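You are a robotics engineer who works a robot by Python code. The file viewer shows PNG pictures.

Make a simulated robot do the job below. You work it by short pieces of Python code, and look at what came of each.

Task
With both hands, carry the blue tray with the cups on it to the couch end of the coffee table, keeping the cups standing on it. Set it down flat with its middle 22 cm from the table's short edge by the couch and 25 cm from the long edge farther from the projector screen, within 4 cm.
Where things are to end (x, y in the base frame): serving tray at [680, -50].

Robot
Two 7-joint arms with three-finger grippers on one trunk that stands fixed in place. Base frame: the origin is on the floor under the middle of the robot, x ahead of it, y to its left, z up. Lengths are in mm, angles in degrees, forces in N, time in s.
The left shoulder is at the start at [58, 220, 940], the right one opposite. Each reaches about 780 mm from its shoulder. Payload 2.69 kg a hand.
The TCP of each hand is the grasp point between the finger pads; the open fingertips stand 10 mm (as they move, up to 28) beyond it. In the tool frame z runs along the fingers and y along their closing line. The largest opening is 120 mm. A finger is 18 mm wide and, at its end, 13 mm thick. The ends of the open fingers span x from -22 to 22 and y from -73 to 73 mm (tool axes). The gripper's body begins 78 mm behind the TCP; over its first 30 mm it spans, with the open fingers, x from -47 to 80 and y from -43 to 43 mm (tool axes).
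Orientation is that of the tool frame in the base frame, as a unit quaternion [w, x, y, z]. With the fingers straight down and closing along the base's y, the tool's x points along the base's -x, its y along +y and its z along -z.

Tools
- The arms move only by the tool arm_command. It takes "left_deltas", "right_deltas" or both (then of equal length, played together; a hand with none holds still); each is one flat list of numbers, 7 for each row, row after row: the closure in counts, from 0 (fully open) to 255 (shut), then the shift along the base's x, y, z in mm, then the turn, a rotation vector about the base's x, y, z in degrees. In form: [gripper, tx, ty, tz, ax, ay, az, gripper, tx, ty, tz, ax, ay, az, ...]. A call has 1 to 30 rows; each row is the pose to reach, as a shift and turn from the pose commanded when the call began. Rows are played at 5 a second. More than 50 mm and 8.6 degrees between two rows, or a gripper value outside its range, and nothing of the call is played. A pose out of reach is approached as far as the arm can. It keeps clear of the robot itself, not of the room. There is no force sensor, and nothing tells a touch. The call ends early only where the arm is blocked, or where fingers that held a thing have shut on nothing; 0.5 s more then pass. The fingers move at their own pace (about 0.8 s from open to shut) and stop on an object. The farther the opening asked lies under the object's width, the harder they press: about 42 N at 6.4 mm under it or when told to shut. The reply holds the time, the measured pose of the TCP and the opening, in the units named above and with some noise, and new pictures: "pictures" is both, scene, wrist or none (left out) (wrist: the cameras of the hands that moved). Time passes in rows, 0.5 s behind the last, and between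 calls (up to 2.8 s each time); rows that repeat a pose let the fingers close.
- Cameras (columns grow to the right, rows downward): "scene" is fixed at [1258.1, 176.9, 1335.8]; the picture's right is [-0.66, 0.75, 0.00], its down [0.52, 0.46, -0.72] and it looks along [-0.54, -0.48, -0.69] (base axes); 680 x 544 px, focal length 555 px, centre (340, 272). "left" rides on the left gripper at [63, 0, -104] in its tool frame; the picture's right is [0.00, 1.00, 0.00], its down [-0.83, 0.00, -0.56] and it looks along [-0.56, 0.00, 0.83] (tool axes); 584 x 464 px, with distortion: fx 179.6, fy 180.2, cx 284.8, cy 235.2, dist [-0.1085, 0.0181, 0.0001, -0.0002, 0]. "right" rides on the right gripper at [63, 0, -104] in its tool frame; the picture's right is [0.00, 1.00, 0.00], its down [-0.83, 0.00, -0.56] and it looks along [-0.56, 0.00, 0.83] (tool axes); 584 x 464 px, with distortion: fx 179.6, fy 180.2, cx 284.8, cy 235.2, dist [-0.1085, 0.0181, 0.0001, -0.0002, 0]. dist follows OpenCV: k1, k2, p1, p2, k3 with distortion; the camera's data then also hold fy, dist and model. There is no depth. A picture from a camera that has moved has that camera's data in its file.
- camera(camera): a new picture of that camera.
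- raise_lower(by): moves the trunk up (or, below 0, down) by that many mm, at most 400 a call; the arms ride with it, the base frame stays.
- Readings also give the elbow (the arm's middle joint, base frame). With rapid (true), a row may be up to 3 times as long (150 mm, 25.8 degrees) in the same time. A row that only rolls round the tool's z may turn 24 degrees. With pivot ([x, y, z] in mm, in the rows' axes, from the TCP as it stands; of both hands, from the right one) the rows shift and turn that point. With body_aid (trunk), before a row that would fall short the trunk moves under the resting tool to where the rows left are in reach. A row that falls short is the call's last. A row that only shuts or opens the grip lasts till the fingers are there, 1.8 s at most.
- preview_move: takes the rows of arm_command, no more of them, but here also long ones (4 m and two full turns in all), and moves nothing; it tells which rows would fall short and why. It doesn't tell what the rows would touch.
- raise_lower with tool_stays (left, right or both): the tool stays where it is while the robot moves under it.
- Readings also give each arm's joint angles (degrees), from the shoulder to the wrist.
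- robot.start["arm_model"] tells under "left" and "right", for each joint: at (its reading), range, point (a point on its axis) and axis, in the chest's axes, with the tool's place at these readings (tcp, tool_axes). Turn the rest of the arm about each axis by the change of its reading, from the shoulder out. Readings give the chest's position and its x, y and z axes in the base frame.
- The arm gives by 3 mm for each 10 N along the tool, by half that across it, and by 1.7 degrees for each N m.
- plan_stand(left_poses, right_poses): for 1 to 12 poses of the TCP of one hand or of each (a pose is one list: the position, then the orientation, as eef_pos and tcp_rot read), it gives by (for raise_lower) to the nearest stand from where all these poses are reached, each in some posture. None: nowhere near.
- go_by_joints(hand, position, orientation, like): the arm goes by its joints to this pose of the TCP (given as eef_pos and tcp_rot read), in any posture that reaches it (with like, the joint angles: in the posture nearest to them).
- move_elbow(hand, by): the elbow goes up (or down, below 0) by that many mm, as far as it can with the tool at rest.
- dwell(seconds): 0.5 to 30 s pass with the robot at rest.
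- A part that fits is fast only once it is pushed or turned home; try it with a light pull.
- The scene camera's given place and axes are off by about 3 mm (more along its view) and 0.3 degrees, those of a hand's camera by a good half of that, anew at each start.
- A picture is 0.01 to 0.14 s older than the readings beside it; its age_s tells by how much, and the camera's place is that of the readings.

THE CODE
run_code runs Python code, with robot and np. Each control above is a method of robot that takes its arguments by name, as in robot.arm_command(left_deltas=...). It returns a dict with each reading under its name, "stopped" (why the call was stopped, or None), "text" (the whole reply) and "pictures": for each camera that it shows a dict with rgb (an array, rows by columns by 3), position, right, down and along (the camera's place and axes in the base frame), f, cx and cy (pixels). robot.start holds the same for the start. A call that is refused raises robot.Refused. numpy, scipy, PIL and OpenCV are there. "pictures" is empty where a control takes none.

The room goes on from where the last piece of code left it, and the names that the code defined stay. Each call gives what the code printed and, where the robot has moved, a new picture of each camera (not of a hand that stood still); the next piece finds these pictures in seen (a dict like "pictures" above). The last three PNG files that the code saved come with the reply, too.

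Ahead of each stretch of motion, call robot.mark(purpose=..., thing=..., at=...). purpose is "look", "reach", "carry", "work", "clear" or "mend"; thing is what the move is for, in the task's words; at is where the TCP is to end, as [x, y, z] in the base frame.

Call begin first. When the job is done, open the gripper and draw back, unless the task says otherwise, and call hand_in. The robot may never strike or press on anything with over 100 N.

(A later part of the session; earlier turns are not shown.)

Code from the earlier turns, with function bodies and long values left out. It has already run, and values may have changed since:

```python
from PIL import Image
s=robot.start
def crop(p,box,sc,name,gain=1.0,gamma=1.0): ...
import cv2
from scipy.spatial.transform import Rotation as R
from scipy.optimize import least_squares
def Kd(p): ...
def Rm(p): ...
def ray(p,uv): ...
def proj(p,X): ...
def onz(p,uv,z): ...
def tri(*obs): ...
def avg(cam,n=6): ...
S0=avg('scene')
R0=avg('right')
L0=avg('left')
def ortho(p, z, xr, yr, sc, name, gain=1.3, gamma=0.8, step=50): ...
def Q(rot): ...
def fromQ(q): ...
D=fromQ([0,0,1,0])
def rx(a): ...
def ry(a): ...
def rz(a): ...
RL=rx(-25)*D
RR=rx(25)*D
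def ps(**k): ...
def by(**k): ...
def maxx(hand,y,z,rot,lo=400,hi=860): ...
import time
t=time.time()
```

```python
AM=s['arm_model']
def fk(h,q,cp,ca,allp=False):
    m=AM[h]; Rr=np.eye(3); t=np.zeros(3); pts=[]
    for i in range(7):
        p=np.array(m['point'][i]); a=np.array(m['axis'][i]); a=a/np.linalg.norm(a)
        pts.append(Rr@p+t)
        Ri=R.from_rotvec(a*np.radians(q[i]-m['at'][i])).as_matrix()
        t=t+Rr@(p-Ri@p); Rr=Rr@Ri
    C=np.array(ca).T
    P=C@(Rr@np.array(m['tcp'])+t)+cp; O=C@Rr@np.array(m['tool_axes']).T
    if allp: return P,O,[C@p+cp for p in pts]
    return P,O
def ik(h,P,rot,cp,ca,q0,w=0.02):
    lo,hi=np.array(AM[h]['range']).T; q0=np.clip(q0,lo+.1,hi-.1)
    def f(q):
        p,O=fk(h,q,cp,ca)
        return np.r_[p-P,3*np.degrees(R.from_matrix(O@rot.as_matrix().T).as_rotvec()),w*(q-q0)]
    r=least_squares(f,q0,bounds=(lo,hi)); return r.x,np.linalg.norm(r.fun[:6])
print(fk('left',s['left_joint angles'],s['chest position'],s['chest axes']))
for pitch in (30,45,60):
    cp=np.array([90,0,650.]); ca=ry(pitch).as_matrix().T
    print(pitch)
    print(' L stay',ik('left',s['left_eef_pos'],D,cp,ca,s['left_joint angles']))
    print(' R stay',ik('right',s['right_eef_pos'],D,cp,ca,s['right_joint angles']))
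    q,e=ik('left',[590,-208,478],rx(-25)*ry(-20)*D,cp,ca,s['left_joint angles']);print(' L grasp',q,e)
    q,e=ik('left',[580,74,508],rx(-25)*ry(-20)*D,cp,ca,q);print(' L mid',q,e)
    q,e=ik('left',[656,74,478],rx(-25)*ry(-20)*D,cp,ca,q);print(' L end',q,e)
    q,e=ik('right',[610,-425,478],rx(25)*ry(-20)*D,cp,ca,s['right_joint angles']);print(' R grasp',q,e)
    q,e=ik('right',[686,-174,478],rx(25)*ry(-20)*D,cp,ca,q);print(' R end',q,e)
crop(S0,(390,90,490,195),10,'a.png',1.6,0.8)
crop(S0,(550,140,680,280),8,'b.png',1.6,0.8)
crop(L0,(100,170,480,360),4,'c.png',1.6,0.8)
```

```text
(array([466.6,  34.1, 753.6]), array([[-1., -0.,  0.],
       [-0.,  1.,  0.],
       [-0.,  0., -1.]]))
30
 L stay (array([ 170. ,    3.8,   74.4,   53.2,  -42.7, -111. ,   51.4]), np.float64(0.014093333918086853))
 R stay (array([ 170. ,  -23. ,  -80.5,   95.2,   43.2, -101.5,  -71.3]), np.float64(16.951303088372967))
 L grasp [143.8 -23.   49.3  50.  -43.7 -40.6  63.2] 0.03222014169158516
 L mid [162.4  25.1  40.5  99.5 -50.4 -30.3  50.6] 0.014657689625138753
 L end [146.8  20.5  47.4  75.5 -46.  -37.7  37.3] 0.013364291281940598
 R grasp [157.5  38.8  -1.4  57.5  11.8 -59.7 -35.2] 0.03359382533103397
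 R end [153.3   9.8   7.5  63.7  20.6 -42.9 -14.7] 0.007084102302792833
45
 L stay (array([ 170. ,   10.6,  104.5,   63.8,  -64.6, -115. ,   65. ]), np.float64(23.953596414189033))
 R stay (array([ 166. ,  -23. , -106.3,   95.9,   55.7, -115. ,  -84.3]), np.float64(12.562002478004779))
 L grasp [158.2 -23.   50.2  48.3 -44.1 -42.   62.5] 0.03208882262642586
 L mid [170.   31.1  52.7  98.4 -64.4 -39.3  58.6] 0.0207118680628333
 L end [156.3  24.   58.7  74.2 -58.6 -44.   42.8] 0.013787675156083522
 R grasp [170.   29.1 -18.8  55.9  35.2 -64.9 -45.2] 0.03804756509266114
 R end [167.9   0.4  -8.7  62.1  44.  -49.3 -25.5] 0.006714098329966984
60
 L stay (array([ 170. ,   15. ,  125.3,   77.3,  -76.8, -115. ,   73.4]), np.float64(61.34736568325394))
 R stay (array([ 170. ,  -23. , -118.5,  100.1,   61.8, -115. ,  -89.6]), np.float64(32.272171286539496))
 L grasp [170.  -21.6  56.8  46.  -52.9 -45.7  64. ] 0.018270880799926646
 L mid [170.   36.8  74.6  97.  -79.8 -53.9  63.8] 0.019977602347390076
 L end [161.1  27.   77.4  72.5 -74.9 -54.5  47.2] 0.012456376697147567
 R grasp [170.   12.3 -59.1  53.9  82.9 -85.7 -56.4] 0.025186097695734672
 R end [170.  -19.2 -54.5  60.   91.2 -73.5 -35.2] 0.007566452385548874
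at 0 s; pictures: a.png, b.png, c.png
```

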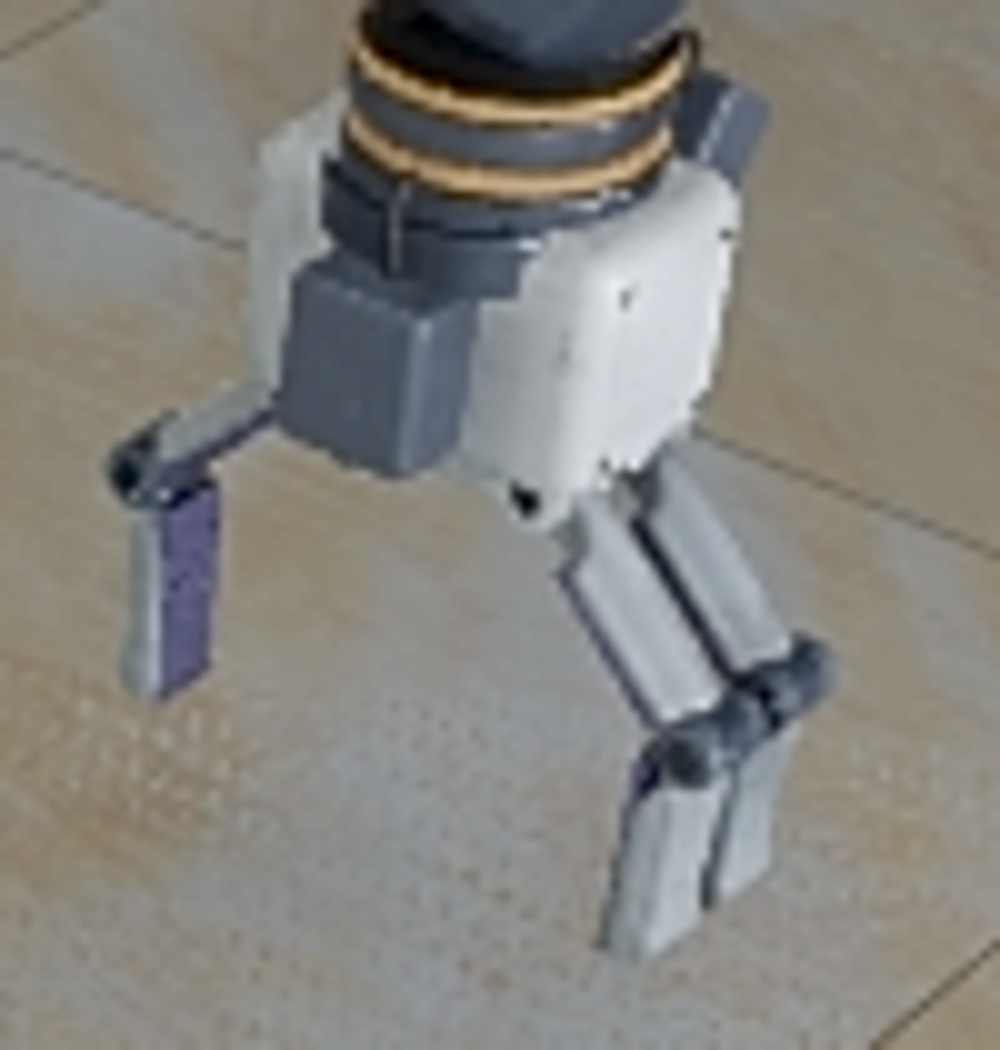

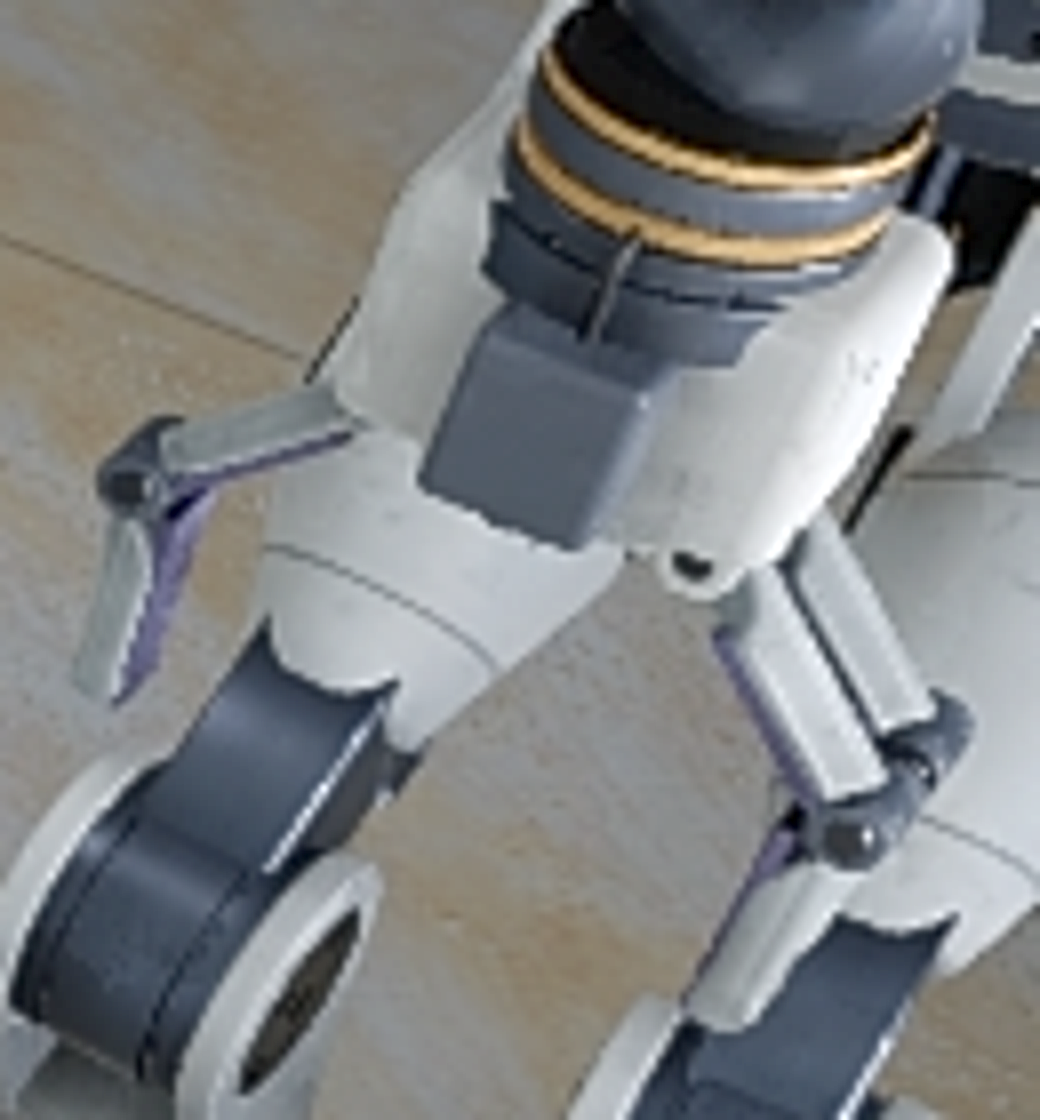

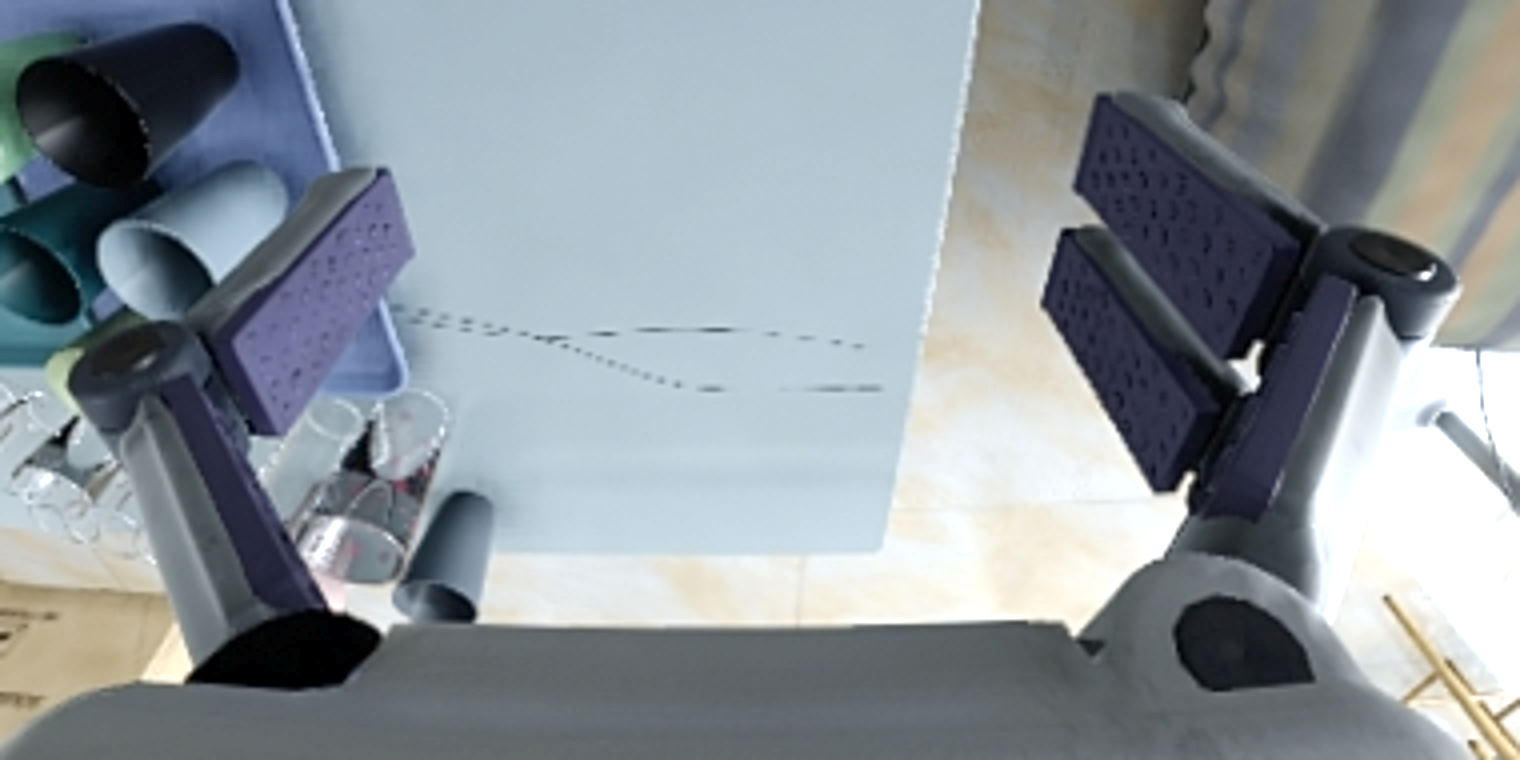

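```python
cmd={h:[np.array(s[h+'_eef_pos'],float),fromQ(s[h+'_tcp_rot']),0] for h in ('left','right')}
last=s
def trap(n,a=0.2):
    t=np.linspace(0,1,2001); v=np.minimum(1,np.minimum(t,1-t)/a); c=np.cumsum(v); c/=c[-1]
    return np.interp(np.arange(1,n+1)/n,t,c)
def rows(h,poses):
    p0,r0,_=cmd[h]; out=[]; prev=np.zeros(3)
    for p,r,g in poses:
        v=np.degrees((r*r0.inv()).as_rotvec()); n=np.linalg.norm(v)
        if n>1e-6:
            v2=v*(n-360)/n
            if np.linalg.norm(v2-prev)<np.linalg.norm(v-prev): v=v2
        prev=v
        out+=[int(round(g))]+[round(float(x),3) for x in np.array(p)-p0]+[round(float(x),3) for x in v]
    return out
def show(r):
    print('stopped',r['stopped']); print(r['text'])
def go(left=None,right=None,preview=False,**k):
    global last
    a={}
    if left: a['left_deltas']=rows('left',left)
    if right: a['right_deltas']=rows('right',right)
    if preview: 
        r=robot.preview_move(**a); print(r['text']); return r
    r=robot.arm_command(**a,**k); last=r
    for h,ps_ in (('left',left),('right',right)):
        if ps_: cmd[h]=[np.array(ps_[-1][0],float),ps_[-1][1],ps_[-1][2]]
    return r
def oriL(tilt,lean,u=1): return rx(-tilt*u)*ry(-lean*u)*rz(-180*u)*D
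def oriR(tilt,lean,u=1): return rx(tilt*u)*ry(-lean*u)*D
U=trap(26,0.15)
L1=[(cmd['left'][0]+(np.array([540,-130,720])-cmd['left'][0])*u,oriL(22,18,u),205*u) for u in U]
R1=[(cmd['right'][0]+(np.array([500,-475,678])-cmd['right'][0])*u,oriR(22,16,u),205*u) for u in U]
go(L1,R1,preview=True)
print(ps(left_poses=[[588,-210,482]+Q(oriL(22,18)),[580,72,515]+Q(oriL(22,18)),[654,72,482]+Q(oriL(22,18))],right_poses=[[616,-425,482]+Q(oriR(22,16)),[616,-425,515]+Q(oriR(22,16)),[690,-172,515]+Q(oriR(22,16))]))
```

```text
every row is in reach
by: -300.0
at 0 s; pictures: scene
```

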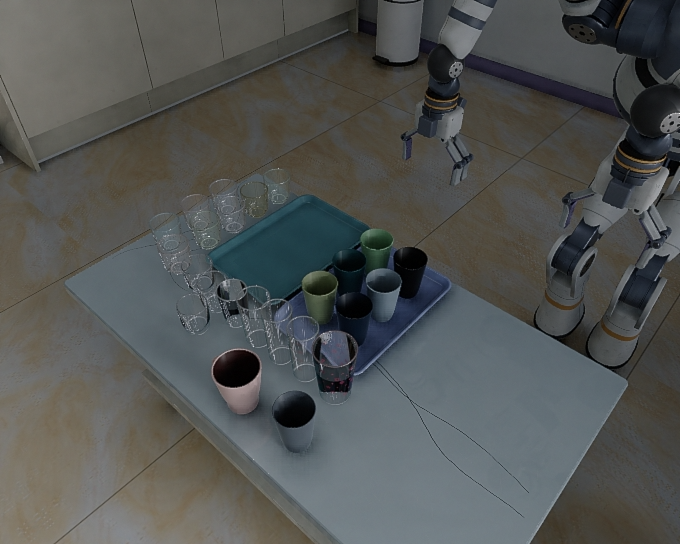

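```python
robot.mark(purpose='reach',thing='blue tray',at=[588,-210,482])
r=go(L1,R1); show(r)
S1=avg('scene',3);R1p=avg('right');L1p=avg('left')
crop(R1p,(0,0,584,464),2,'b.png')
crop(L1p,(0,0,584,464),2,'c.png',1.3,0.8)
```

```text
stopped None
clock: 5.6
left_eef_pos: [538.2, -130.6, 719.5]
left_tcp_rot: [0.186, 0.97, 0.029, 0.155]
left_finger_gap: 25.6
left_joint angles: [135.8, -6.2, 58.7, 68.6, -72.0, -40.7, -105.5]
left_elbow: [340.2, 167.1, 1005.8]
right_eef_pos: [499.2, -475.6, 677.2]
right_tcp_rot: [0.137, 0.026, 0.972, 0.188]
right_finger_gap: 25.7
right_joint angles: [150.3, 49.2, 1.0, 61.3, 3.8, -53.3, -43.3]
right_elbow: [239.3, -439.0, 1011.5]
left joints allow a turn about the tool's z of: [60.0, -240.0]
right joints allow a turn about the tool's z of: [240.0, -150.0]
trunk travel left (down, up): [-313.0, 125.0]
chest position: [41.6, 1.0, 949.5]
chest axes: [[0.8693, 0.0, -0.4942], [0.0, 1.0, 0.0], [0.4942, 0.0, 0.8693]]
at 6 s; pictures: scene, right, left, b.png, c.png
```

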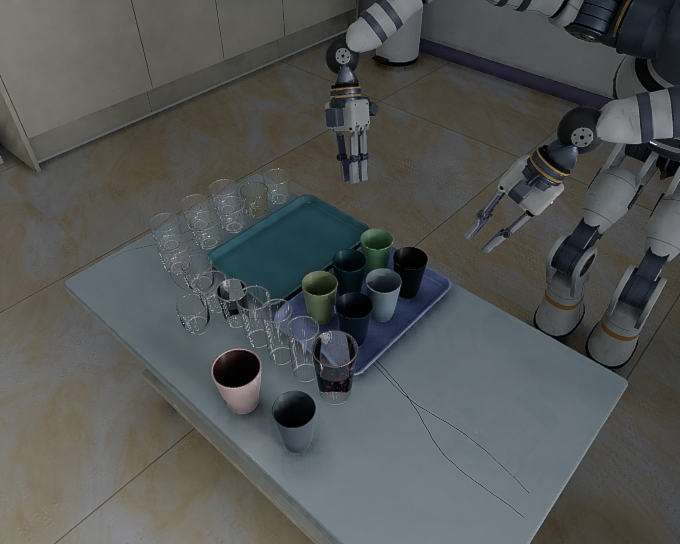

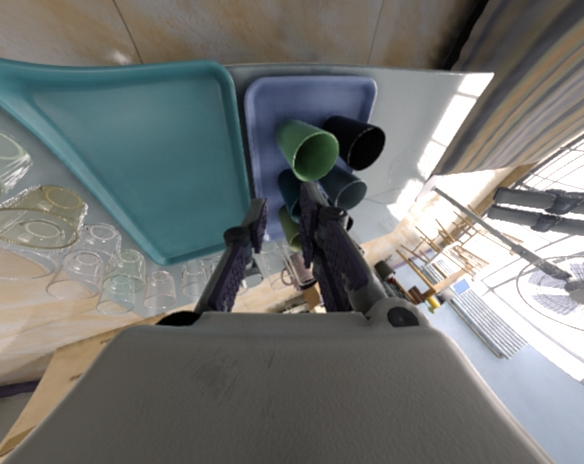

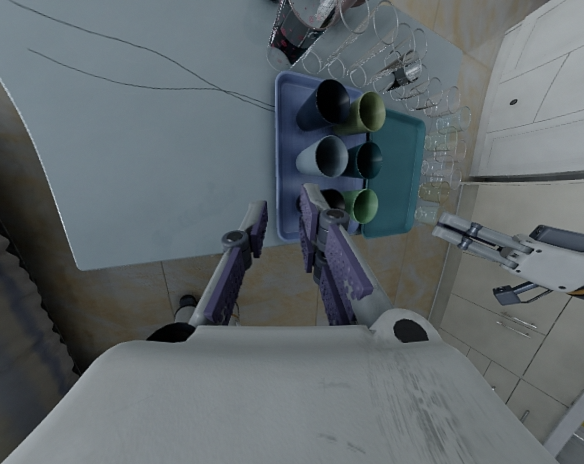

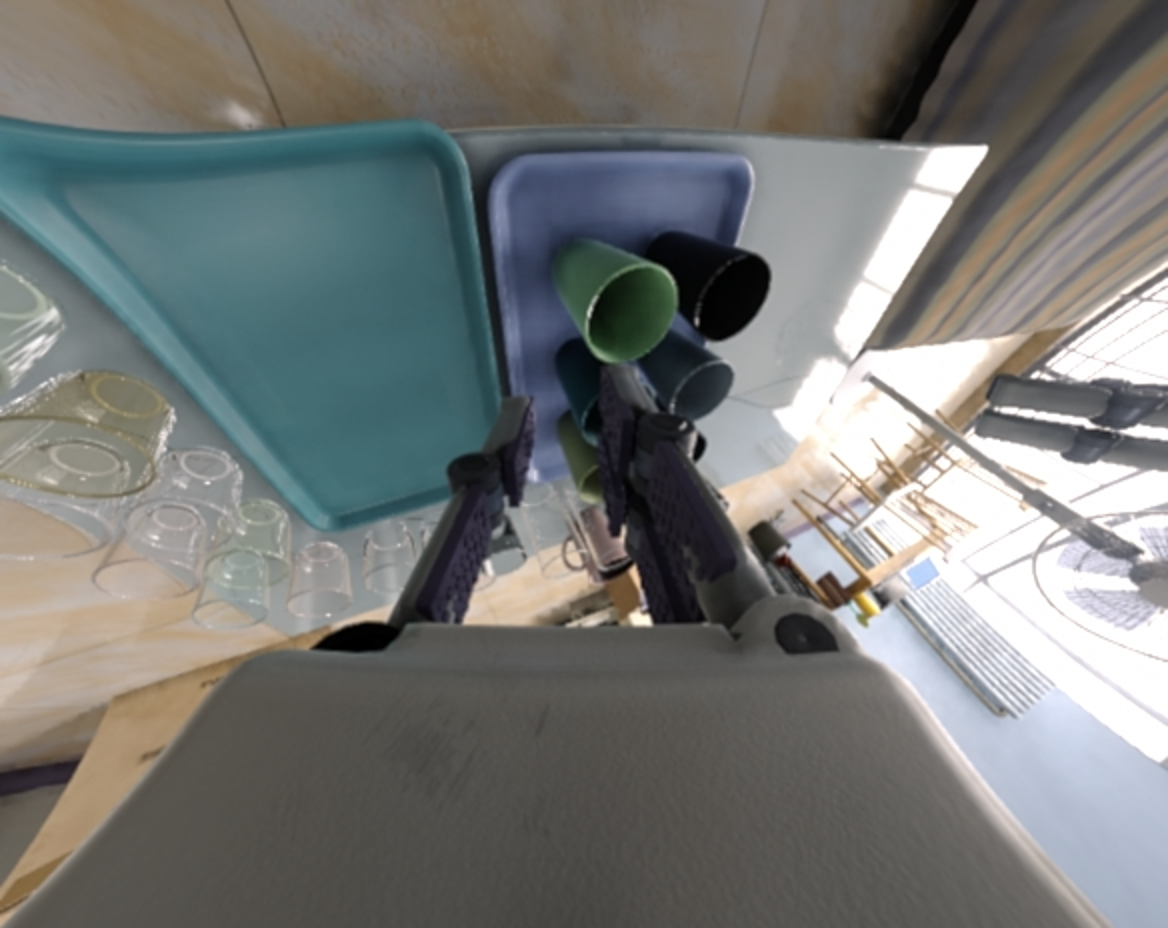

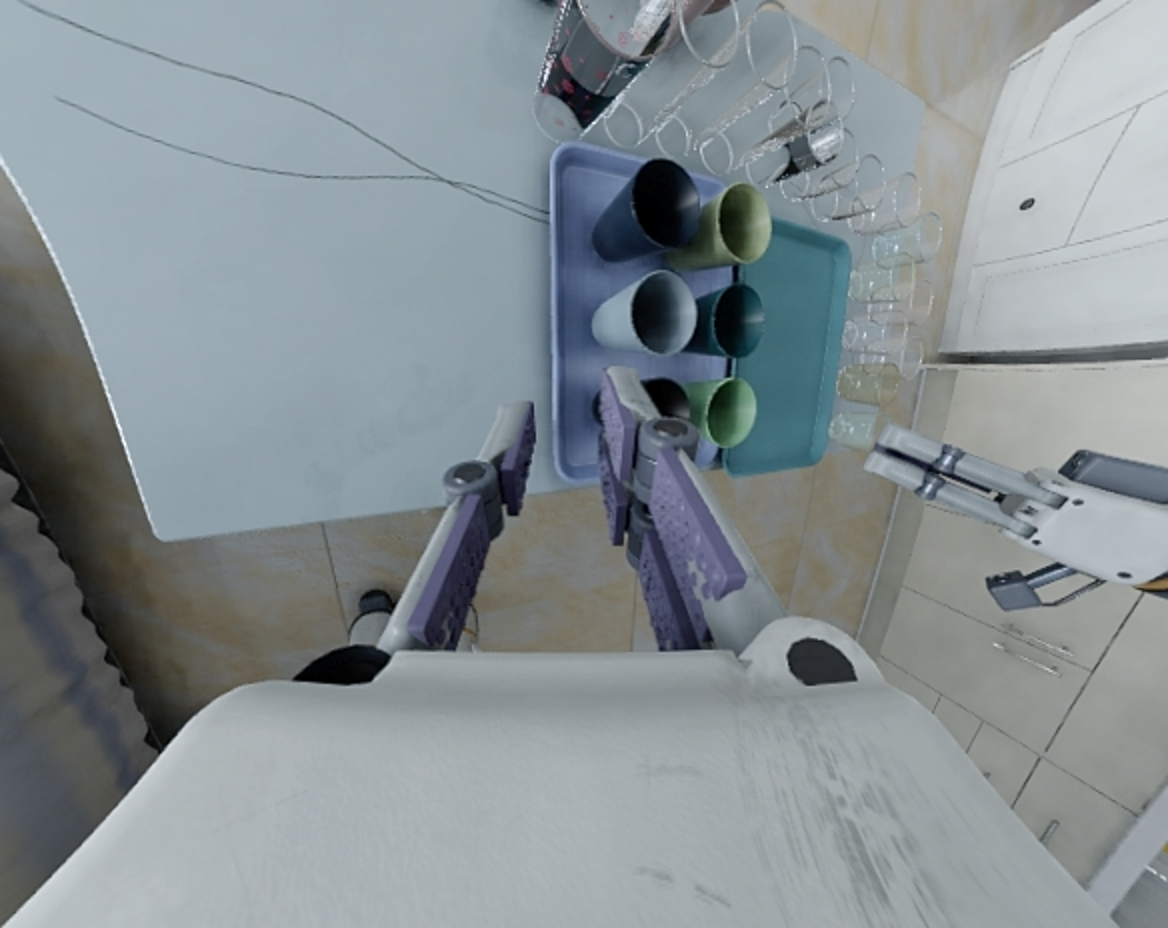

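```python
rd1=r
r=robot.raise_lower(by=-130); show(r); rd2=r
S2=avg('scene',3);R2p=avg('right');L2p=avg('left')
crop(R2p,(0,0,584,464),2,'b.png')
crop(L2p,(0,0,584,464),2,'c.png',1.3,0.8)
```

```text
stopped None
clock: 7.7
left_eef_pos: [540.6, -130.0, 590.6]
left_tcp_rot: [0.187, 0.97, 0.03, 0.154]
left_finger_gap: 25.6
left_joint angles: [155.0, -12.0, 44.1, 75.9, -54.7, -27.7, -106.6]
left_elbow: [342.3, 140.7, 919.0]
right_eef_pos: [499.4, -475.9, 547.5]
right_tcp_rot: [0.138, 0.028, 0.971, 0.192]
right_finger_gap: 25.7
right_joint angles: [164.3, 53.3, -0.5, 68.5, -1.2, -49.6, -42.3]
right_elbow: [236.6, -452.4, 892.8]
trunk travel left (down, up): [-183.0, 255.0]
chest position: [66.3, 1.1, 827.0]
chest axes: [[0.7866, 0.0, -0.6175], [0.0, 1.0, 0.0], [0.6175, 0.0, 0.7866]]
at 8 s; pictures: scene, right, left, b.png, c.png
```

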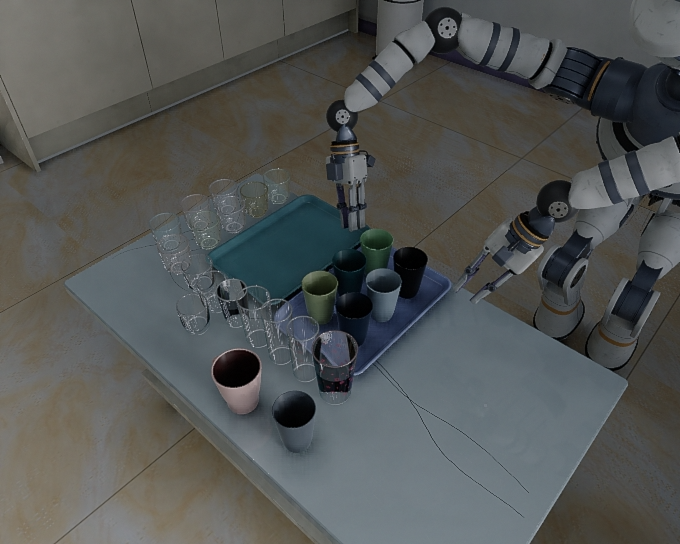

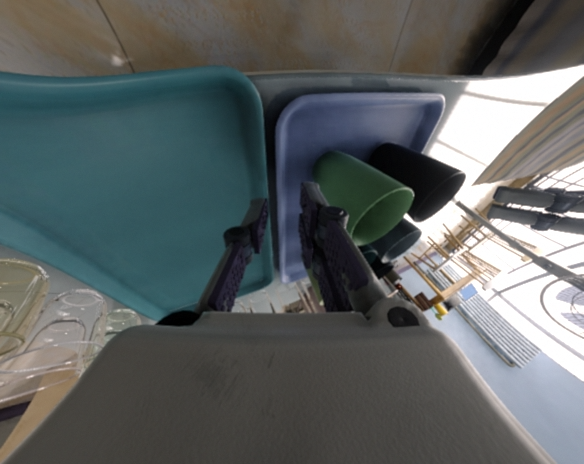

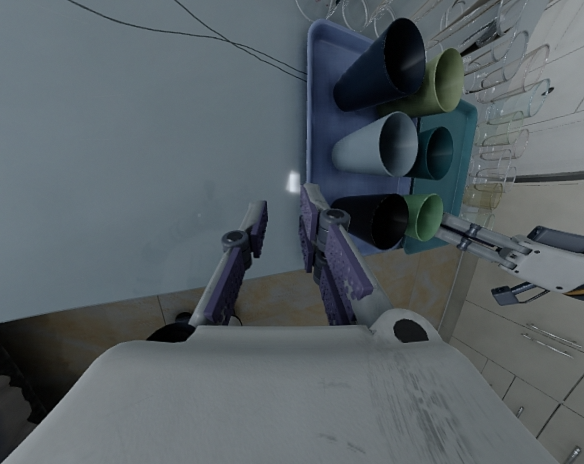

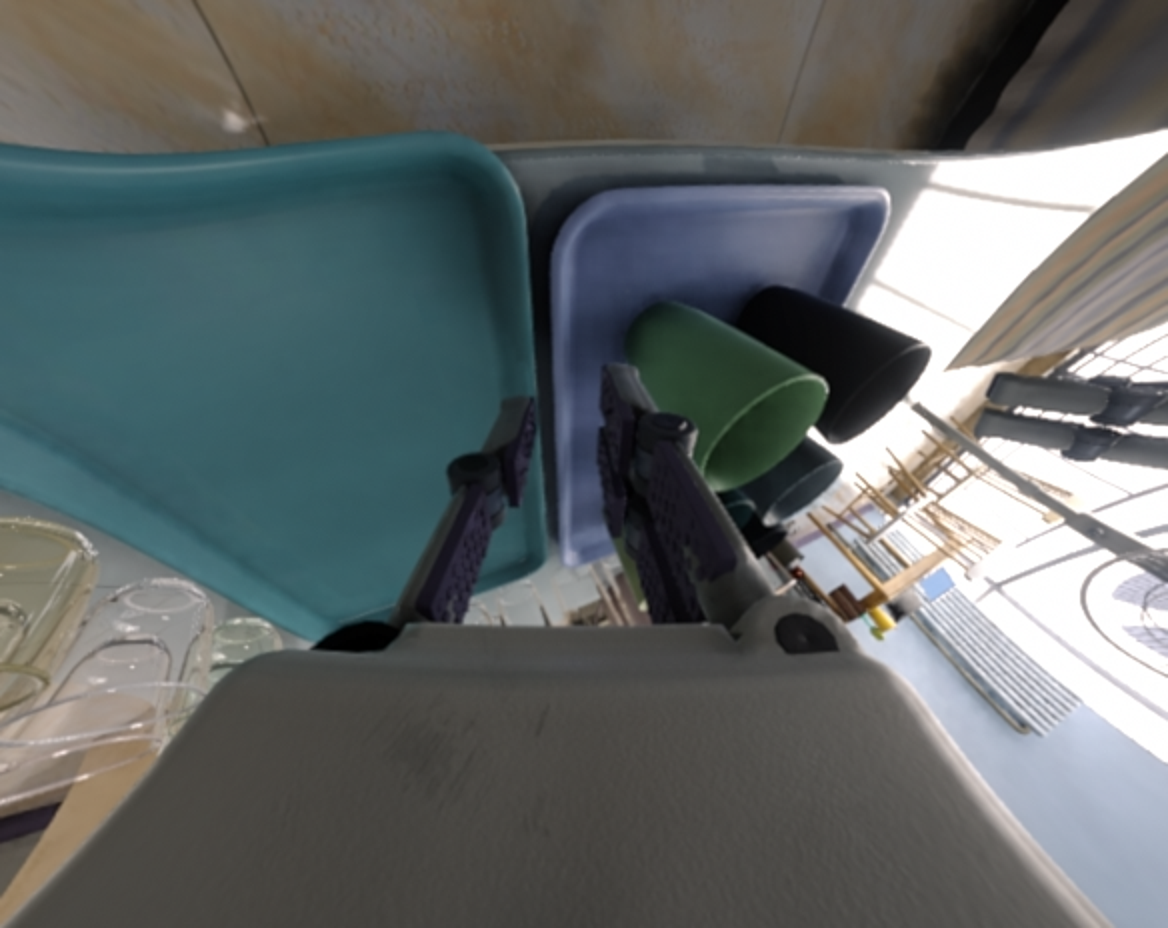

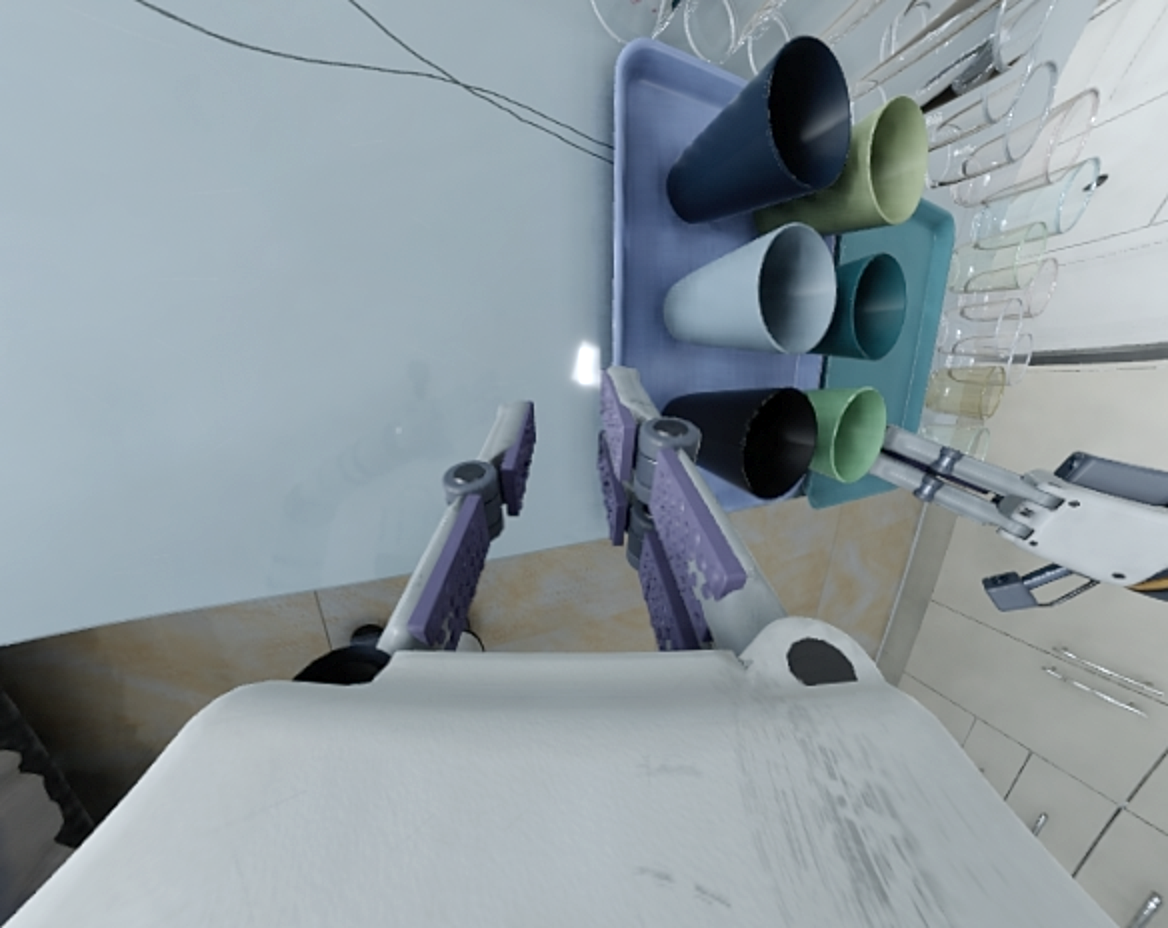

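```python
def swivel(h,q,cp,ca):
    P,O,pts=fk(h,q,cp,ca,True); S,E,W=pts[1],pts[3],pts[5]
    n=(W-S)/np.linalg.norm(W-S); up=np.array([0,0,1.])-n*n[2]; up/=np.linalg.norm(up)
    out=np.cross(up,n)*(1 if h=='left' else -1)
    e=E-S; return np.degrees(np.arctan2(e@out,e@up)),E,np.linalg.norm(W-S)
def manifold(h,P,rot,cp,ca,q0,angs):
    res=[];q=np.array(q0,float);lo,hi=np.array(AM[h]['range']).T
    for a in angs:
        def f(q):
            p,O=fk(h,q,cp,ca)
            return np.r_[p-P,3*np.degrees(R.from_matrix(O@rot.as_matrix().T).as_rotvec()),swivel(h,q,cp,ca)[0]-a]
        r=least_squares(f,q); q=r.x
        res.append((a,q.copy(),min((q-lo).min(),(hi-q).min()),np.linalg.norm(r.fun),swivel(h,q,cp,ca)))
    return res
for h in ('left','right'): print(h,swivel(h,rd2[h+'_joint angles'],rd2['chest position'],rd2['chest axes']))
cp=np.array([98,1,666.]); ca=ry(49.3).as_matrix().T
for h,P,rot in (('right',[500,-475,548],oriR(22,16)),('right',[616,-425,485],oriR(22,16)),('right',[610,-172,515],oriR(22,16)),('right',[690,-172,515],oriR(22,16)),('left',[540,-130,590],oriL(22,18)),('left',[588,-210,485],oriL(22,18)),('left',[580,72,515],oriL(22,18)),('left',[654,72,515],oriL(22,18))):
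    print(h,P)
    for a,q,m,e,sw in manifold(h,np.array(P),rot,cp,ca,rd2[h+'_joint angles'],[-20,0,20,40,60,80,100]):
        print('   ',a,q,round(m,1),round(e,1),sw[1],round(sw[2]))
```

```text
left (np.float64(33.651182876119094), array([341.7, 141.5, 923.4]), np.float64(476.6266033844057))
right (np.float64(28.090606112591484), array([ 239.1, -452.7,  894.4]), np.float64(494.8805135337392))
right [500, -475, 548]
    -20 [187.6  20.5 -49.4  75.2  47.4 -76.6 -65. ] -17.6 0.0 [ 301.3 -341.1  836.7] 478
    0 [196.4  29.  -36.9  75.2  28.8 -68.8 -54.7] -26.4 0.0 [ 263.9 -375.3  845.5] 478
    20 [203.6  39.1 -24.7  75.2   8.1 -64.8 -41.6] -33.6 0.0 [ 228.9 -411.9  836.7] 478
    40 [208.8  50.2 -12.1  75.2 -13.3 -65.4 -27.7] -38.8 0.0 [ 200.6 -446.7  811.5] 478
    60 [210.5  61.9   2.7  75.2 -33.6 -70.5 -15.3] -40.5 0.0 [ 182.3 -475.4  772.9] 478
    80 [203.   73.2  26.   75.2 -51.7 -79.   -5.7] -33.0 0.0 [ 176.4 -494.4  725.5] 478
    100 [159.9  80.4  84.4  75.2 -67.9 -89.9   0.7] 10.1 0.0 [ 183.4 -501.6  675. ] 478
right [616, -425, 485]
    -20 [167.8  20.9 -33.4  51.7  49.8 -72.8 -48.8] 2.2 0.0 [ 356.5 -337.6  757.2] 529
    0 [171.7  28.5 -16.8  51.7  29.4 -67.  -41.4] -1.7 0.0 [ 338.4 -365.2  763. ] 529
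    20 [173.1  36.7   0.6  51.7   7.6 -64.1 -32. ] -3.1 0.0 [ 320.9 -393.1  757.2] 529
    40 [171.1  44.9  20.1  51.7 -14.6 -64.7 -22.1] -1.1 0.0 [ 306.  -418.   740.5] 529
    60 [164.5  52.1  43.3  51.7 -36.  -68.5 -13.2] 5.5 0.0 [ 295.7 -436.9  714.9] 529
    80 [152.5  56.6  71.3  51.7 -55.9 -75.   -6.6] 17.5 0.0 [ 291.  -447.5  683.6] 529
    100 [137.2  57.1 102.3  51.7 -74.5 -83.2  -2.7] 31.8 0.0 [ 292.6 -448.6  650.1] 529
right [610, -172, 515]
    -20 [186.6 -10.3 -18.3  87.6  57.9 -52.3 -38.7] -16.6 0.0 [ 326.3 -175.7  844.1] 444
    0 [189.    2.7  -3.2  87.6  34.6 -41.9 -25.2] -19.0 0.0 [ 320.5 -234.6  854.5] 444
    20 [188.   16.   11.9  87.6   4.1 -37.1  -3.9] -18.0 0.0 [ 317.6 -293.7  844.2] 443
    40 [183.   28.4  28.8  87.6 -27.7 -40.1  18.7] -13.0 0.0 [ 317.9 -345.9  814.4] 443
    60 [173.   38.8  49.4  87.6 -52.8 -49.4  34.2] -3.0 0.0 [ 321.3 -384.9  768.8] 443
    80 [157.2  45.1  75.   87.6 -71.4 -62.   42.3] 12.8 0.0 [ 327.5 -406.   712.8] 443
    100 [138.3  45.2 103.4  87.6 -86.4 -76.1  45.2] 31.7 0.0 [ 335.7 -406.6  653.3] 443
right [690, -172, 515]
    -20 [170.8  -5.7 -19.9  55.1  49.5 -61.3 -22.4] -0.8 0.0 [ 372.9 -199.7  779.8] 523
    0 [172.4   3.   -1.9  55.1  27.2 -55.3 -13.6] -2.4 0.0 [ 369.9 -235.3  786.1] 523
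    20 [171.3  11.8  16.1  55.1   2.9 -52.8  -2.2] -1.3 0.0 [ 368.5 -270.9  779.9] 523
    40 [167.4  19.8  35.2  55.1 -21.6 -54.4   9.5] 2.6 0.0 [ 368.6 -302.4  761.9] 523
    60 [160.5  26.   55.8  55.1 -44.4 -59.6  19.1] 9.5 0.0 [ 370.4 -325.8  734.3] 523
    80 [151.3  29.5  78.1  55.1 -64.8 -67.4  25.3] 18.7 0.0 [ 373.5 -338.4  700.5] 523
    100 [141.1  29.5 101.   55.1 -83.2 -76.6  28. ] 28.9 0.0 [ 377.7 -338.7  664.6] 523
left [540, -130, 590]
    -20 [ 204.5  -31.9   17.8   77.8   38.   -43.8 -163.2] -34.5 0.0 [237.4  59.9 859.7] 472
    0 [ 198.9  -20.9   31.3   77.8    9.   -38.6 -145.1] -28.9 0.0 [267.  103.4 868.5] 472
    20 [ 191.1  -11.5   45.1   77.8  -22.1  -40.1 -124.7] -21.1 0.0 [300.7 143.6 859.7] 472
    40 [ 181.5   -4.1   59.8   77.8  -48.4  -47.6 -109.4] -11.5 0.0 [334.6 175.9 834.1] 472
    60 [ 170.3    0.5   75.5   77.8  -68.8  -58.7 -100.9] -0.3 0.0 [364.4 196.3 795. ] 472
    80 [158.3   1.8  91.7  77.8 -85.4 -71.4 -97.7] 11.7 0.0 [386.7 202.3 746.9] 472
    100 [ 146.5   -0.2  107.9   77.8 -100.5  -84.4  -98.4] 22.8 0.0 [398.8 193.2 695.8] 472
left [588, -210, 485]
    -20 [ 171.5  -43.6    1.8   43.8   31.9  -45.  -149.6] -20.6 0.0 [303.9  19.6 739. ] 541
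    0 [ 169.8  -36.6   19.4   43.8    5.8  -42.5 -139. ] -13.6 0.0 [321.1  40.  743.7] 541
    20 [ 165.8  -30.3   35.9   43.8  -20.9  -43.5 -127.8] -7.3 0.0 [338.8  60.  739. ] 541
    40 [ 160.2  -25.1   52.    43.8  -45.7  -47.8 -118.7] -2.1 0.0 [354.6  77.3 725.4] 541
    60 [ 153.5  -21.6   68.    43.8  -67.6  -54.2 -113.3] 1.4 0.0 [366.8  89.8 704.7] 541
    80 [ 146.1  -19.8   84.1   43.8  -87.2  -61.8 -111.3] 3.2 0.0 [373.9  96.  679.3] 541
    100 [ 138.5  -20.1  100.2   43.8 -105.3  -69.4 -112.2] 2.9 0.0 [375.   95.  652.2] 541
left [580, 72, 515]
    -20 [ 194.8  -20.2   -5.6   97.8   63.6  -41.7 -213.3] -41.3 0.0 [289.7 123.1 860.8] 411
    0 [ 194.4   -5.7    8.2   97.8   37.   -29.6 -196.3] -24.4 0.0 [299.4 188.  872.2] 411
    20 [ 190.7    8.2   22.1   97.8   -5.   -25.1 -163.3] -20.7 0.0 [312.5 252.3 860.7] 411
    40 [ 183.2   20.8   37.8   97.8  -44.1  -31.8 -133.4] -13.2 0.0 [327.2 308.3 827.8] 411
    60 [ 171.4   30.6   56.8   97.8  -67.8  -44.8 -119.3] -1.4 0.0 [341.8 349.2 777.2] 411
    80 [ 155.3   36.1   79.6   97.8  -83.4  -59.9 -114.5] 14.7 0.0 [354.5 370.1 715.3] 411
    100 [ 137.4   35.6  103.9   97.8  -96.1  -75.5 -114.4] 32.6 0.0 [363.8 368.5 649.3] 411
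left [654, 72, 515]
    -20 [ 181.   -17.7  -10.9   73.2   53.7  -48.4 -200.2] -28.2 0.0 [337.8 137.7 815.8] 484
    0 [ 181.6   -6.3    5.7   73.2   28.4  -40.3 -186.9] -14.9 0.0 [344.  186.5 824.4] 484
    20 [ 178.8    4.8   22.1   73.1   -2.4  -37.5 -167.7] -8.8 0.0 [352.3 235.  815.8] 484
    40 [ 172.9   14.6   39.5   73.1  -32.6  -41.2 -149.1] -2.9 0.0 [361.6 277.3 791. ] 484
    60 [ 163.8   22.1   58.9   73.1  -57.   -50.  -136.9] 6.2 0.0 [370.9 308.4 753.1] 484
    80 [ 152.    26.1   80.1   73.1  -76.2  -61.3 -131. ] 18.0 0.0 [379.1 324.5 706.5] 484
    100 [ 139.3   25.9  102.2   73.1  -92.5  -73.5 -129.7] 30.7 0.0 [385.1 323.6 656.9] 484
at 8 s; pictures: none, as the robot has not moved
```

```python
def sync(r):
    for h in ('left','right'):
        cmd[h][0]=np.array(r[h+'_eef_pos'],float); cmd[h][1]=fromQ(r[h+'_tcp_rot'])
sync(rd2)
def line(h,P,rot=None,g=None,n=8,a=0.3):
    p0,r0,g0=cmd[h]; rot=r0 if rot is None else rot; g=g0 if g is None else g
    v=(rot*r0.inv()).as_rotvec()
    return [(p0+(np.array(P,float)-p0)*u,R.from_rotvec(v*u)*r0,g0+(g-g0)*u) for u in trap(n,a)]
La=line('left',[558,-168,550],n=5); Ra=line('right',[560,-468,538],n=5)
pv=go(La,Ra,preview=True)
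if 'every row' in pv['text']:
    r=go(La,Ra); show(r); rd3=r
    R3p=avg('right');L3p=avg('left')
    for h in ('left','right'):
        print(h,swivel(h,r[h+'_joint angles'],r['chest position'],r['chest axes']))
        for a,q,m,e,sw in manifold(h,cmd[h][0],cmd[h][1],r['chest position'],r['chest axes'],r[h+'_joint angles'],[20,40,60,80,100]):
            print('   ',a,q,round(m,1),round(e,1),sw[1],round(sw[2]))
        for a,q,m,e,sw in manifold(h,cmd[h][0],cmd[h][1],cp,ca,r[h+'_joint angles'],[20,40,60,80,100]):
            print('  low',a,q,round(m,1),round(e,1),sw[1],round(sw[2]))
```

```text
every row is in reach
stopped None
clock: 9.1
left_eef_pos: [556.5, -169.6, 549.8]
left_tcp_rot: [0.186, 0.97, 0.03, 0.155]
left_finger_gap: 25.6
left_joint angles: [143.0, -19.5, 44.2, 58.0, -54.1, -32.0, -111.7]
left_elbow: [346.8, 106.8, 866.3]
right_eef_pos: [559.9, -467.2, 537.4]
right_tcp_rot: [0.136, 0.027, 0.972, 0.19]
right_finger_gap: 25.7
right_joint angles: [145.7, 45.4, 10.4, 47.1, 5.2, -58.3, -40.8]
right_elbow: [287.9, -424.1, 852.1]
left joints allow a turn about the tool's z of: [60.0, -20.0]
right joints allow a turn about the tool's z of: [230.0, -140.0]
trunk travel left (down, up): [-183.0, 255.0]
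chest position: [66.2, 1.1, 827.0]
chest axes: [[0.7866, 0.0, -0.6174], [0.0, 1.0, 0.0], [0.6174, 0.0, 0.7866]]
left (np.float64(38.16810046750545), array([346.1, 105.5, 863.8]), np.float64(517.3531047040108))
    20 [ 148.5  -26.2   30.2   57.7  -25.5  -26.3 -126.3] -3.2 0.0 [329.4  79.7 880.5] 518
    40 [ 142.4  -18.9   45.6   57.7  -56.2  -32.9 -110.9] 4.1 0.0 [347.4 107.6 861.6] 518
    60 [ 134.6  -13.4   61.2   57.7  -78.6  -42.1 -104.6] 9.6 0.0 [359.2 129.6 832.5] 518
    80 [ 125.8  -10.1   77.2   57.7  -96.4  -52.1 -104. ] 12.9 0.0 [363.2 142.9 796.9] 518
    100 [ 116.4   -9.4   93.4   57.7 -112.1  -61.8 -107. ] 13.6 0.0 [359.1 146.  759. ] 518
  low 20 [ 182.6  -19.3   43.5   66.7  -23.2  -40.2 -123.7] -12.6 0.0 [320.4 106.6 820. ] 499
  low 40 [ 174.1  -12.6   58.2   66.7  -49.4  -47.  -110.4] -4.1 0.0 [348.5 134.1 797.8] 499
  low 60 [ 164.3   -8.3   73.4   66.7  -70.4  -56.8 -103.2] 5.7 0.0 [372.  152.4 763.9] 499
  low 80 [ 153.8   -6.7   89.1   66.7  -88.   -68.  -100.8] 16.2 0.0 [387.9 159.2 722.2] 499
  low 100 [ 143.3   -8.   104.7   66.7 -104.1  -79.3 -102. ] 15.0 0.0 [394.5 153.8 677.9] 499
right (np.float64(22.81892845732246), array([ 288.7, -422.8,  850.9]), np.float64(535.9864016277824))
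    20 [145.4  44.6   7.9  46.3   8.8 -58.9 -42.5] 24.6 0.0 [ 290.8 -420.8  850.3] 537
    40 [141.8  51.7  29.1  46.3 -14.4 -59.3 -33.1] 28.2 0.0 [ 273.4 -439.2  835.9] 537
    60 [133.2  57.3  54.8  46.3 -36.7 -62.8 -24.7] 36.8 0.0 [ 259.2 -451.8  813.9] 537
    80 [119.6  60.   84.9  46.3 -57.5 -68.8 -18.6] 44.3 0.0 [ 249.8 -457.1  786.9] 537
    100 [105.1  58.6 116.   46.3 -76.8 -76.3 -15.3] 31.0 0.0 [ 246.3 -454.4  758.1] 537
  low 20 [188.5  39.8 -12.   59.1   8.2 -69.1 -36.7] -18.5 0.0 [ 275.8 -410.   799.2] 515
  low 40 [189.3  49.2   5.1  59.1 -12.9 -69.5 -25.8] -19.3 0.0 [ 256.2 -438.   779.8] 515
  low 60 [185.   58.3  26.2  59.1 -33.3 -73.5 -15.9] -15.0 0.0 [ 243.5 -460.4  750.1] 515
  low 80 [171.8  65.5  55.5  59.1 -52.2 -80.5  -8.2] -1.8 0.0 [ 239.3 -474.5  713.7] 515
  low 100 [148.6  68.   94.5  59.1 -69.9 -89.4  -3.3] 21.4 0.0 [ 244.2 -478.6  674.9] 515
at 9 s; pictures: scene, right, left
```

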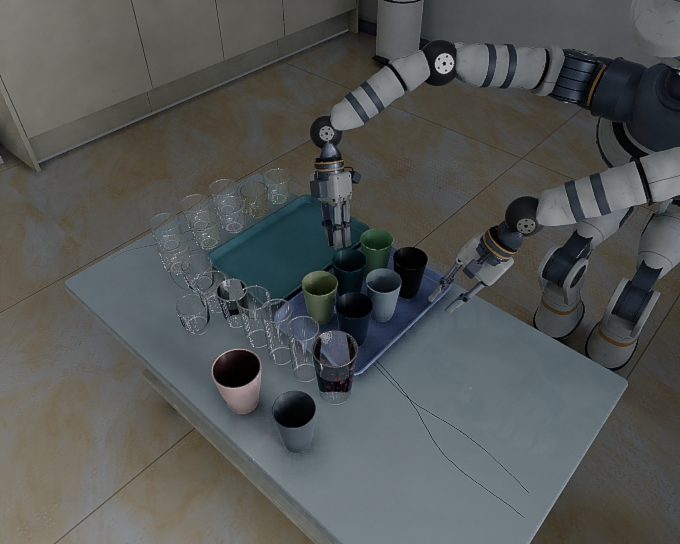

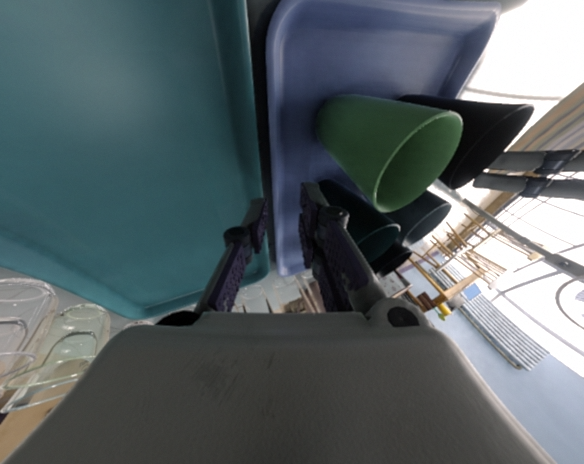

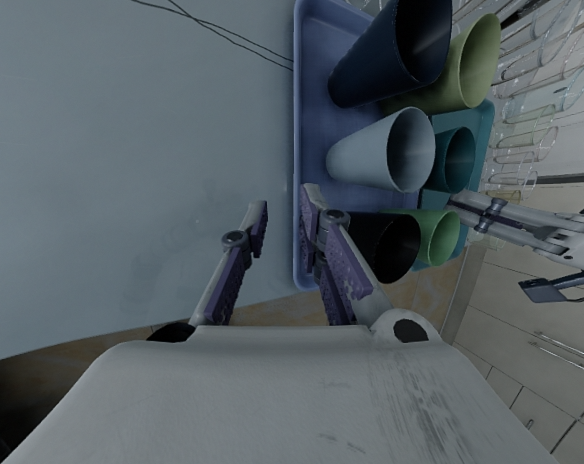

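```python
r=robot.move_elbow(hand='right',by=-80); print(r['stopped'],r['right_elbow'],r['right_joint angles'],r['right_eef_pos'])
r=robot.move_elbow(hand='left',by=-62); show(r)
sw={h:swivel(h,r[h+'_joint angles'],r['chest position'],r['chest axes'])[0] for h in ('left','right')}; print(sw)
if sw['left']>60 and sw['right']>75:
    r=robot.raise_lower(by=-170,tool_stays='both'); show(r); rd4=r
    print({h:swivel(h,r[h+'_joint angles'],r['chest position'],r['chest axes']) for h in ('left','right')})
```

```text
None [247.8, -458.4, 777.6] [114.7, 60.3, 95.1, 47.7, -64.6, -70.8, -16.2] [558.6, -467.5, 536.7]
stopped None
clock: 12.2
left_eef_pos: [557.0, -169.2, 549.9]
left_tcp_rot: [0.185, 0.97, 0.03, 0.154]
left_finger_gap: 25.6
left_joint angles: [128.1, -10.6, 73.0, 58.0, -92.3, -49.5, -103.6]
left_elbow: [361.6, 139.4, 809.9]
right_eef_pos: [559.1, -467.3, 536.9]
right_tcp_rot: [0.136, 0.027, 0.972, 0.19]
right_finger_gap: 25.7
right_joint angles: [114.7, 60.2, 94.9, 47.4, -64.3, -70.7, -16.4]
right_elbow: [243.7, -459.8, 780.0]
trunk travel left (down, up): [-183.0, 255.0]
chest position: [65.0, -0.8, 826.2]
chest axes: [[0.7866, 0.0, -0.6174], [0.0, 1.0, 0.0], [0.6174, 0.0, 0.7866]]
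{'left': np.float64(74.85330787297569), 'right': np.float64(86.27302133641997)}
stopped None
clock: 15.3
left_eef_pos: [554.9, -168.6, 548.8]
left_tcp_rot: [0.188, 0.969, 0.029, 0.155]
left_finger_gap: 25.6
left_joint angles: [155.2, -5.2, 87.8, 72.3, -86.4, -67.4, -96.5]
left_elbow: [400.8, 165.9, 727.3]
right_eef_pos: [559.1, -467.8, 537.2]
right_tcp_rot: [0.137, 0.027, 0.972, 0.19]
right_finger_gap: 25.7
right_joint angles: [141.1, 71.4, 105.6, 65.4, -73.9, -92.8, 0.5]
right_elbow: [247.2, -487.1, 658.5]
trunk travel left (down, up): [-13.0, 425.0]
chest position: [114.1, 0.7, 656.7]
chest axes: [[0.6733, 0.0, -0.7394], [0.0, 1.0, 0.0], [0.7394, 0.0, 0.6733]]
{'left': (np.float64(76.80165122711517), array([402. , 166.4, 727.5]), np.float64(485.7696021590343)), 'right': (np.float64(105.69067575849841), array([ 245.5, -486.8,  656.6]), np.float64(501.90552826102106))}
at 15 s; pictures: scene
```

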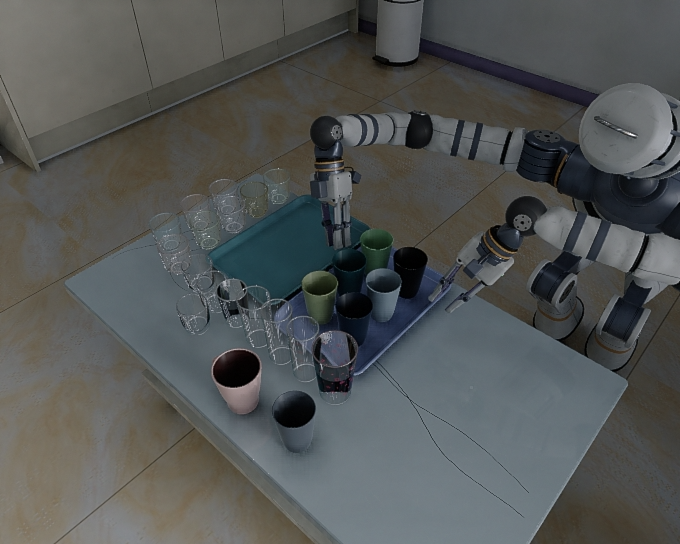

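```python
S4=avg('scene',4);R4p=avg('right');L4p=avg('left')
def sample(p,pts):
    sh=pts.shape[:-1]; pts=pts.reshape(-1,3)
    K,d=Kd(p); c=(pts-p['position'])@Rm(p).T
    x=c[:,0]/c[:,2];y=c[:,1]/c[:,2];r2=x*x+y*y;k=1+d[0]*r2+d[1]*r2*r2
    u=K[0,0]*(x*k+2*d[2]*x*y+d[3]*(r2+2*x*x))+K[0,2]; v=K[1,1]*(y*k+d[2]*(r2+2*y*y)+2*d[3]*x*y)+K[1,2]
    return cv2.remap(p['rgb'].astype('f4'),(u-0.5).reshape(sh).astype('f4'),(v-0.5).reshape(sh).astype('f4'),cv2.INTER_CUBIC)
def multi(ps_,z,xr,yr,sc,name,step=10,ncol=None,**k):
    ims=[]
    for p in ps_:
        ortho(p,z,xr,yr,sc,'/tmp/t.jpg'.replace('jpg','bmp'),step=step,**k); ims.append(np.array(Image.open('/tmp/t.bmp')))
    ncol=ncol or len(ims)
    while len(ims)%ncol: ims.append(ims[0]*0)
    Image.fromarray(np.vstack([np.hstack(ims[i:i+ncol]) for i in range(0,len(ims),ncol)])).save(name)
multi([S0,L0,L1p,L2p,L3p,L4p],450,(690,780),(-220,-60),4,'a.png',ncol=2)
multi([R0,R1p,R2p,L0,L1p,L4p],470,(420,520),(-280,-190),5,'b.png',ncol=3)
multi([R0,R1p,R2p,R3p,R4p,L0],470,(420,520),(-490,-400),5,'c.png',ncol=3)
for n,p in dict(L0=L0,L1=L1p,L2=L2p,L3=L3p,L4=L4p,R0=R0,R1=R1p,R2=R2p,R3=R3p,R4=R4p).items(): print(n,p['position'])
```

```text
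L0 [404.4  34.5 859. ]
L1 [566.6 -86.5 829.9]
L2 [568.7 -85.2 700.6]
L3 [ 584.6 -124.9  658.4]
L4 [ 584.1 -124.2  660.4]
R0 [ 319.5 -350.3  785.7]
R1 [ 409.3 -505.6  753.2]
R2 [ 410.  -505.7  624.6]
R3 [ 469.2 -496.8  613.7]
R4 [ 469.2 -496.9  613.3]
at 15 s; pictures: a.png, b.png, c.png
```

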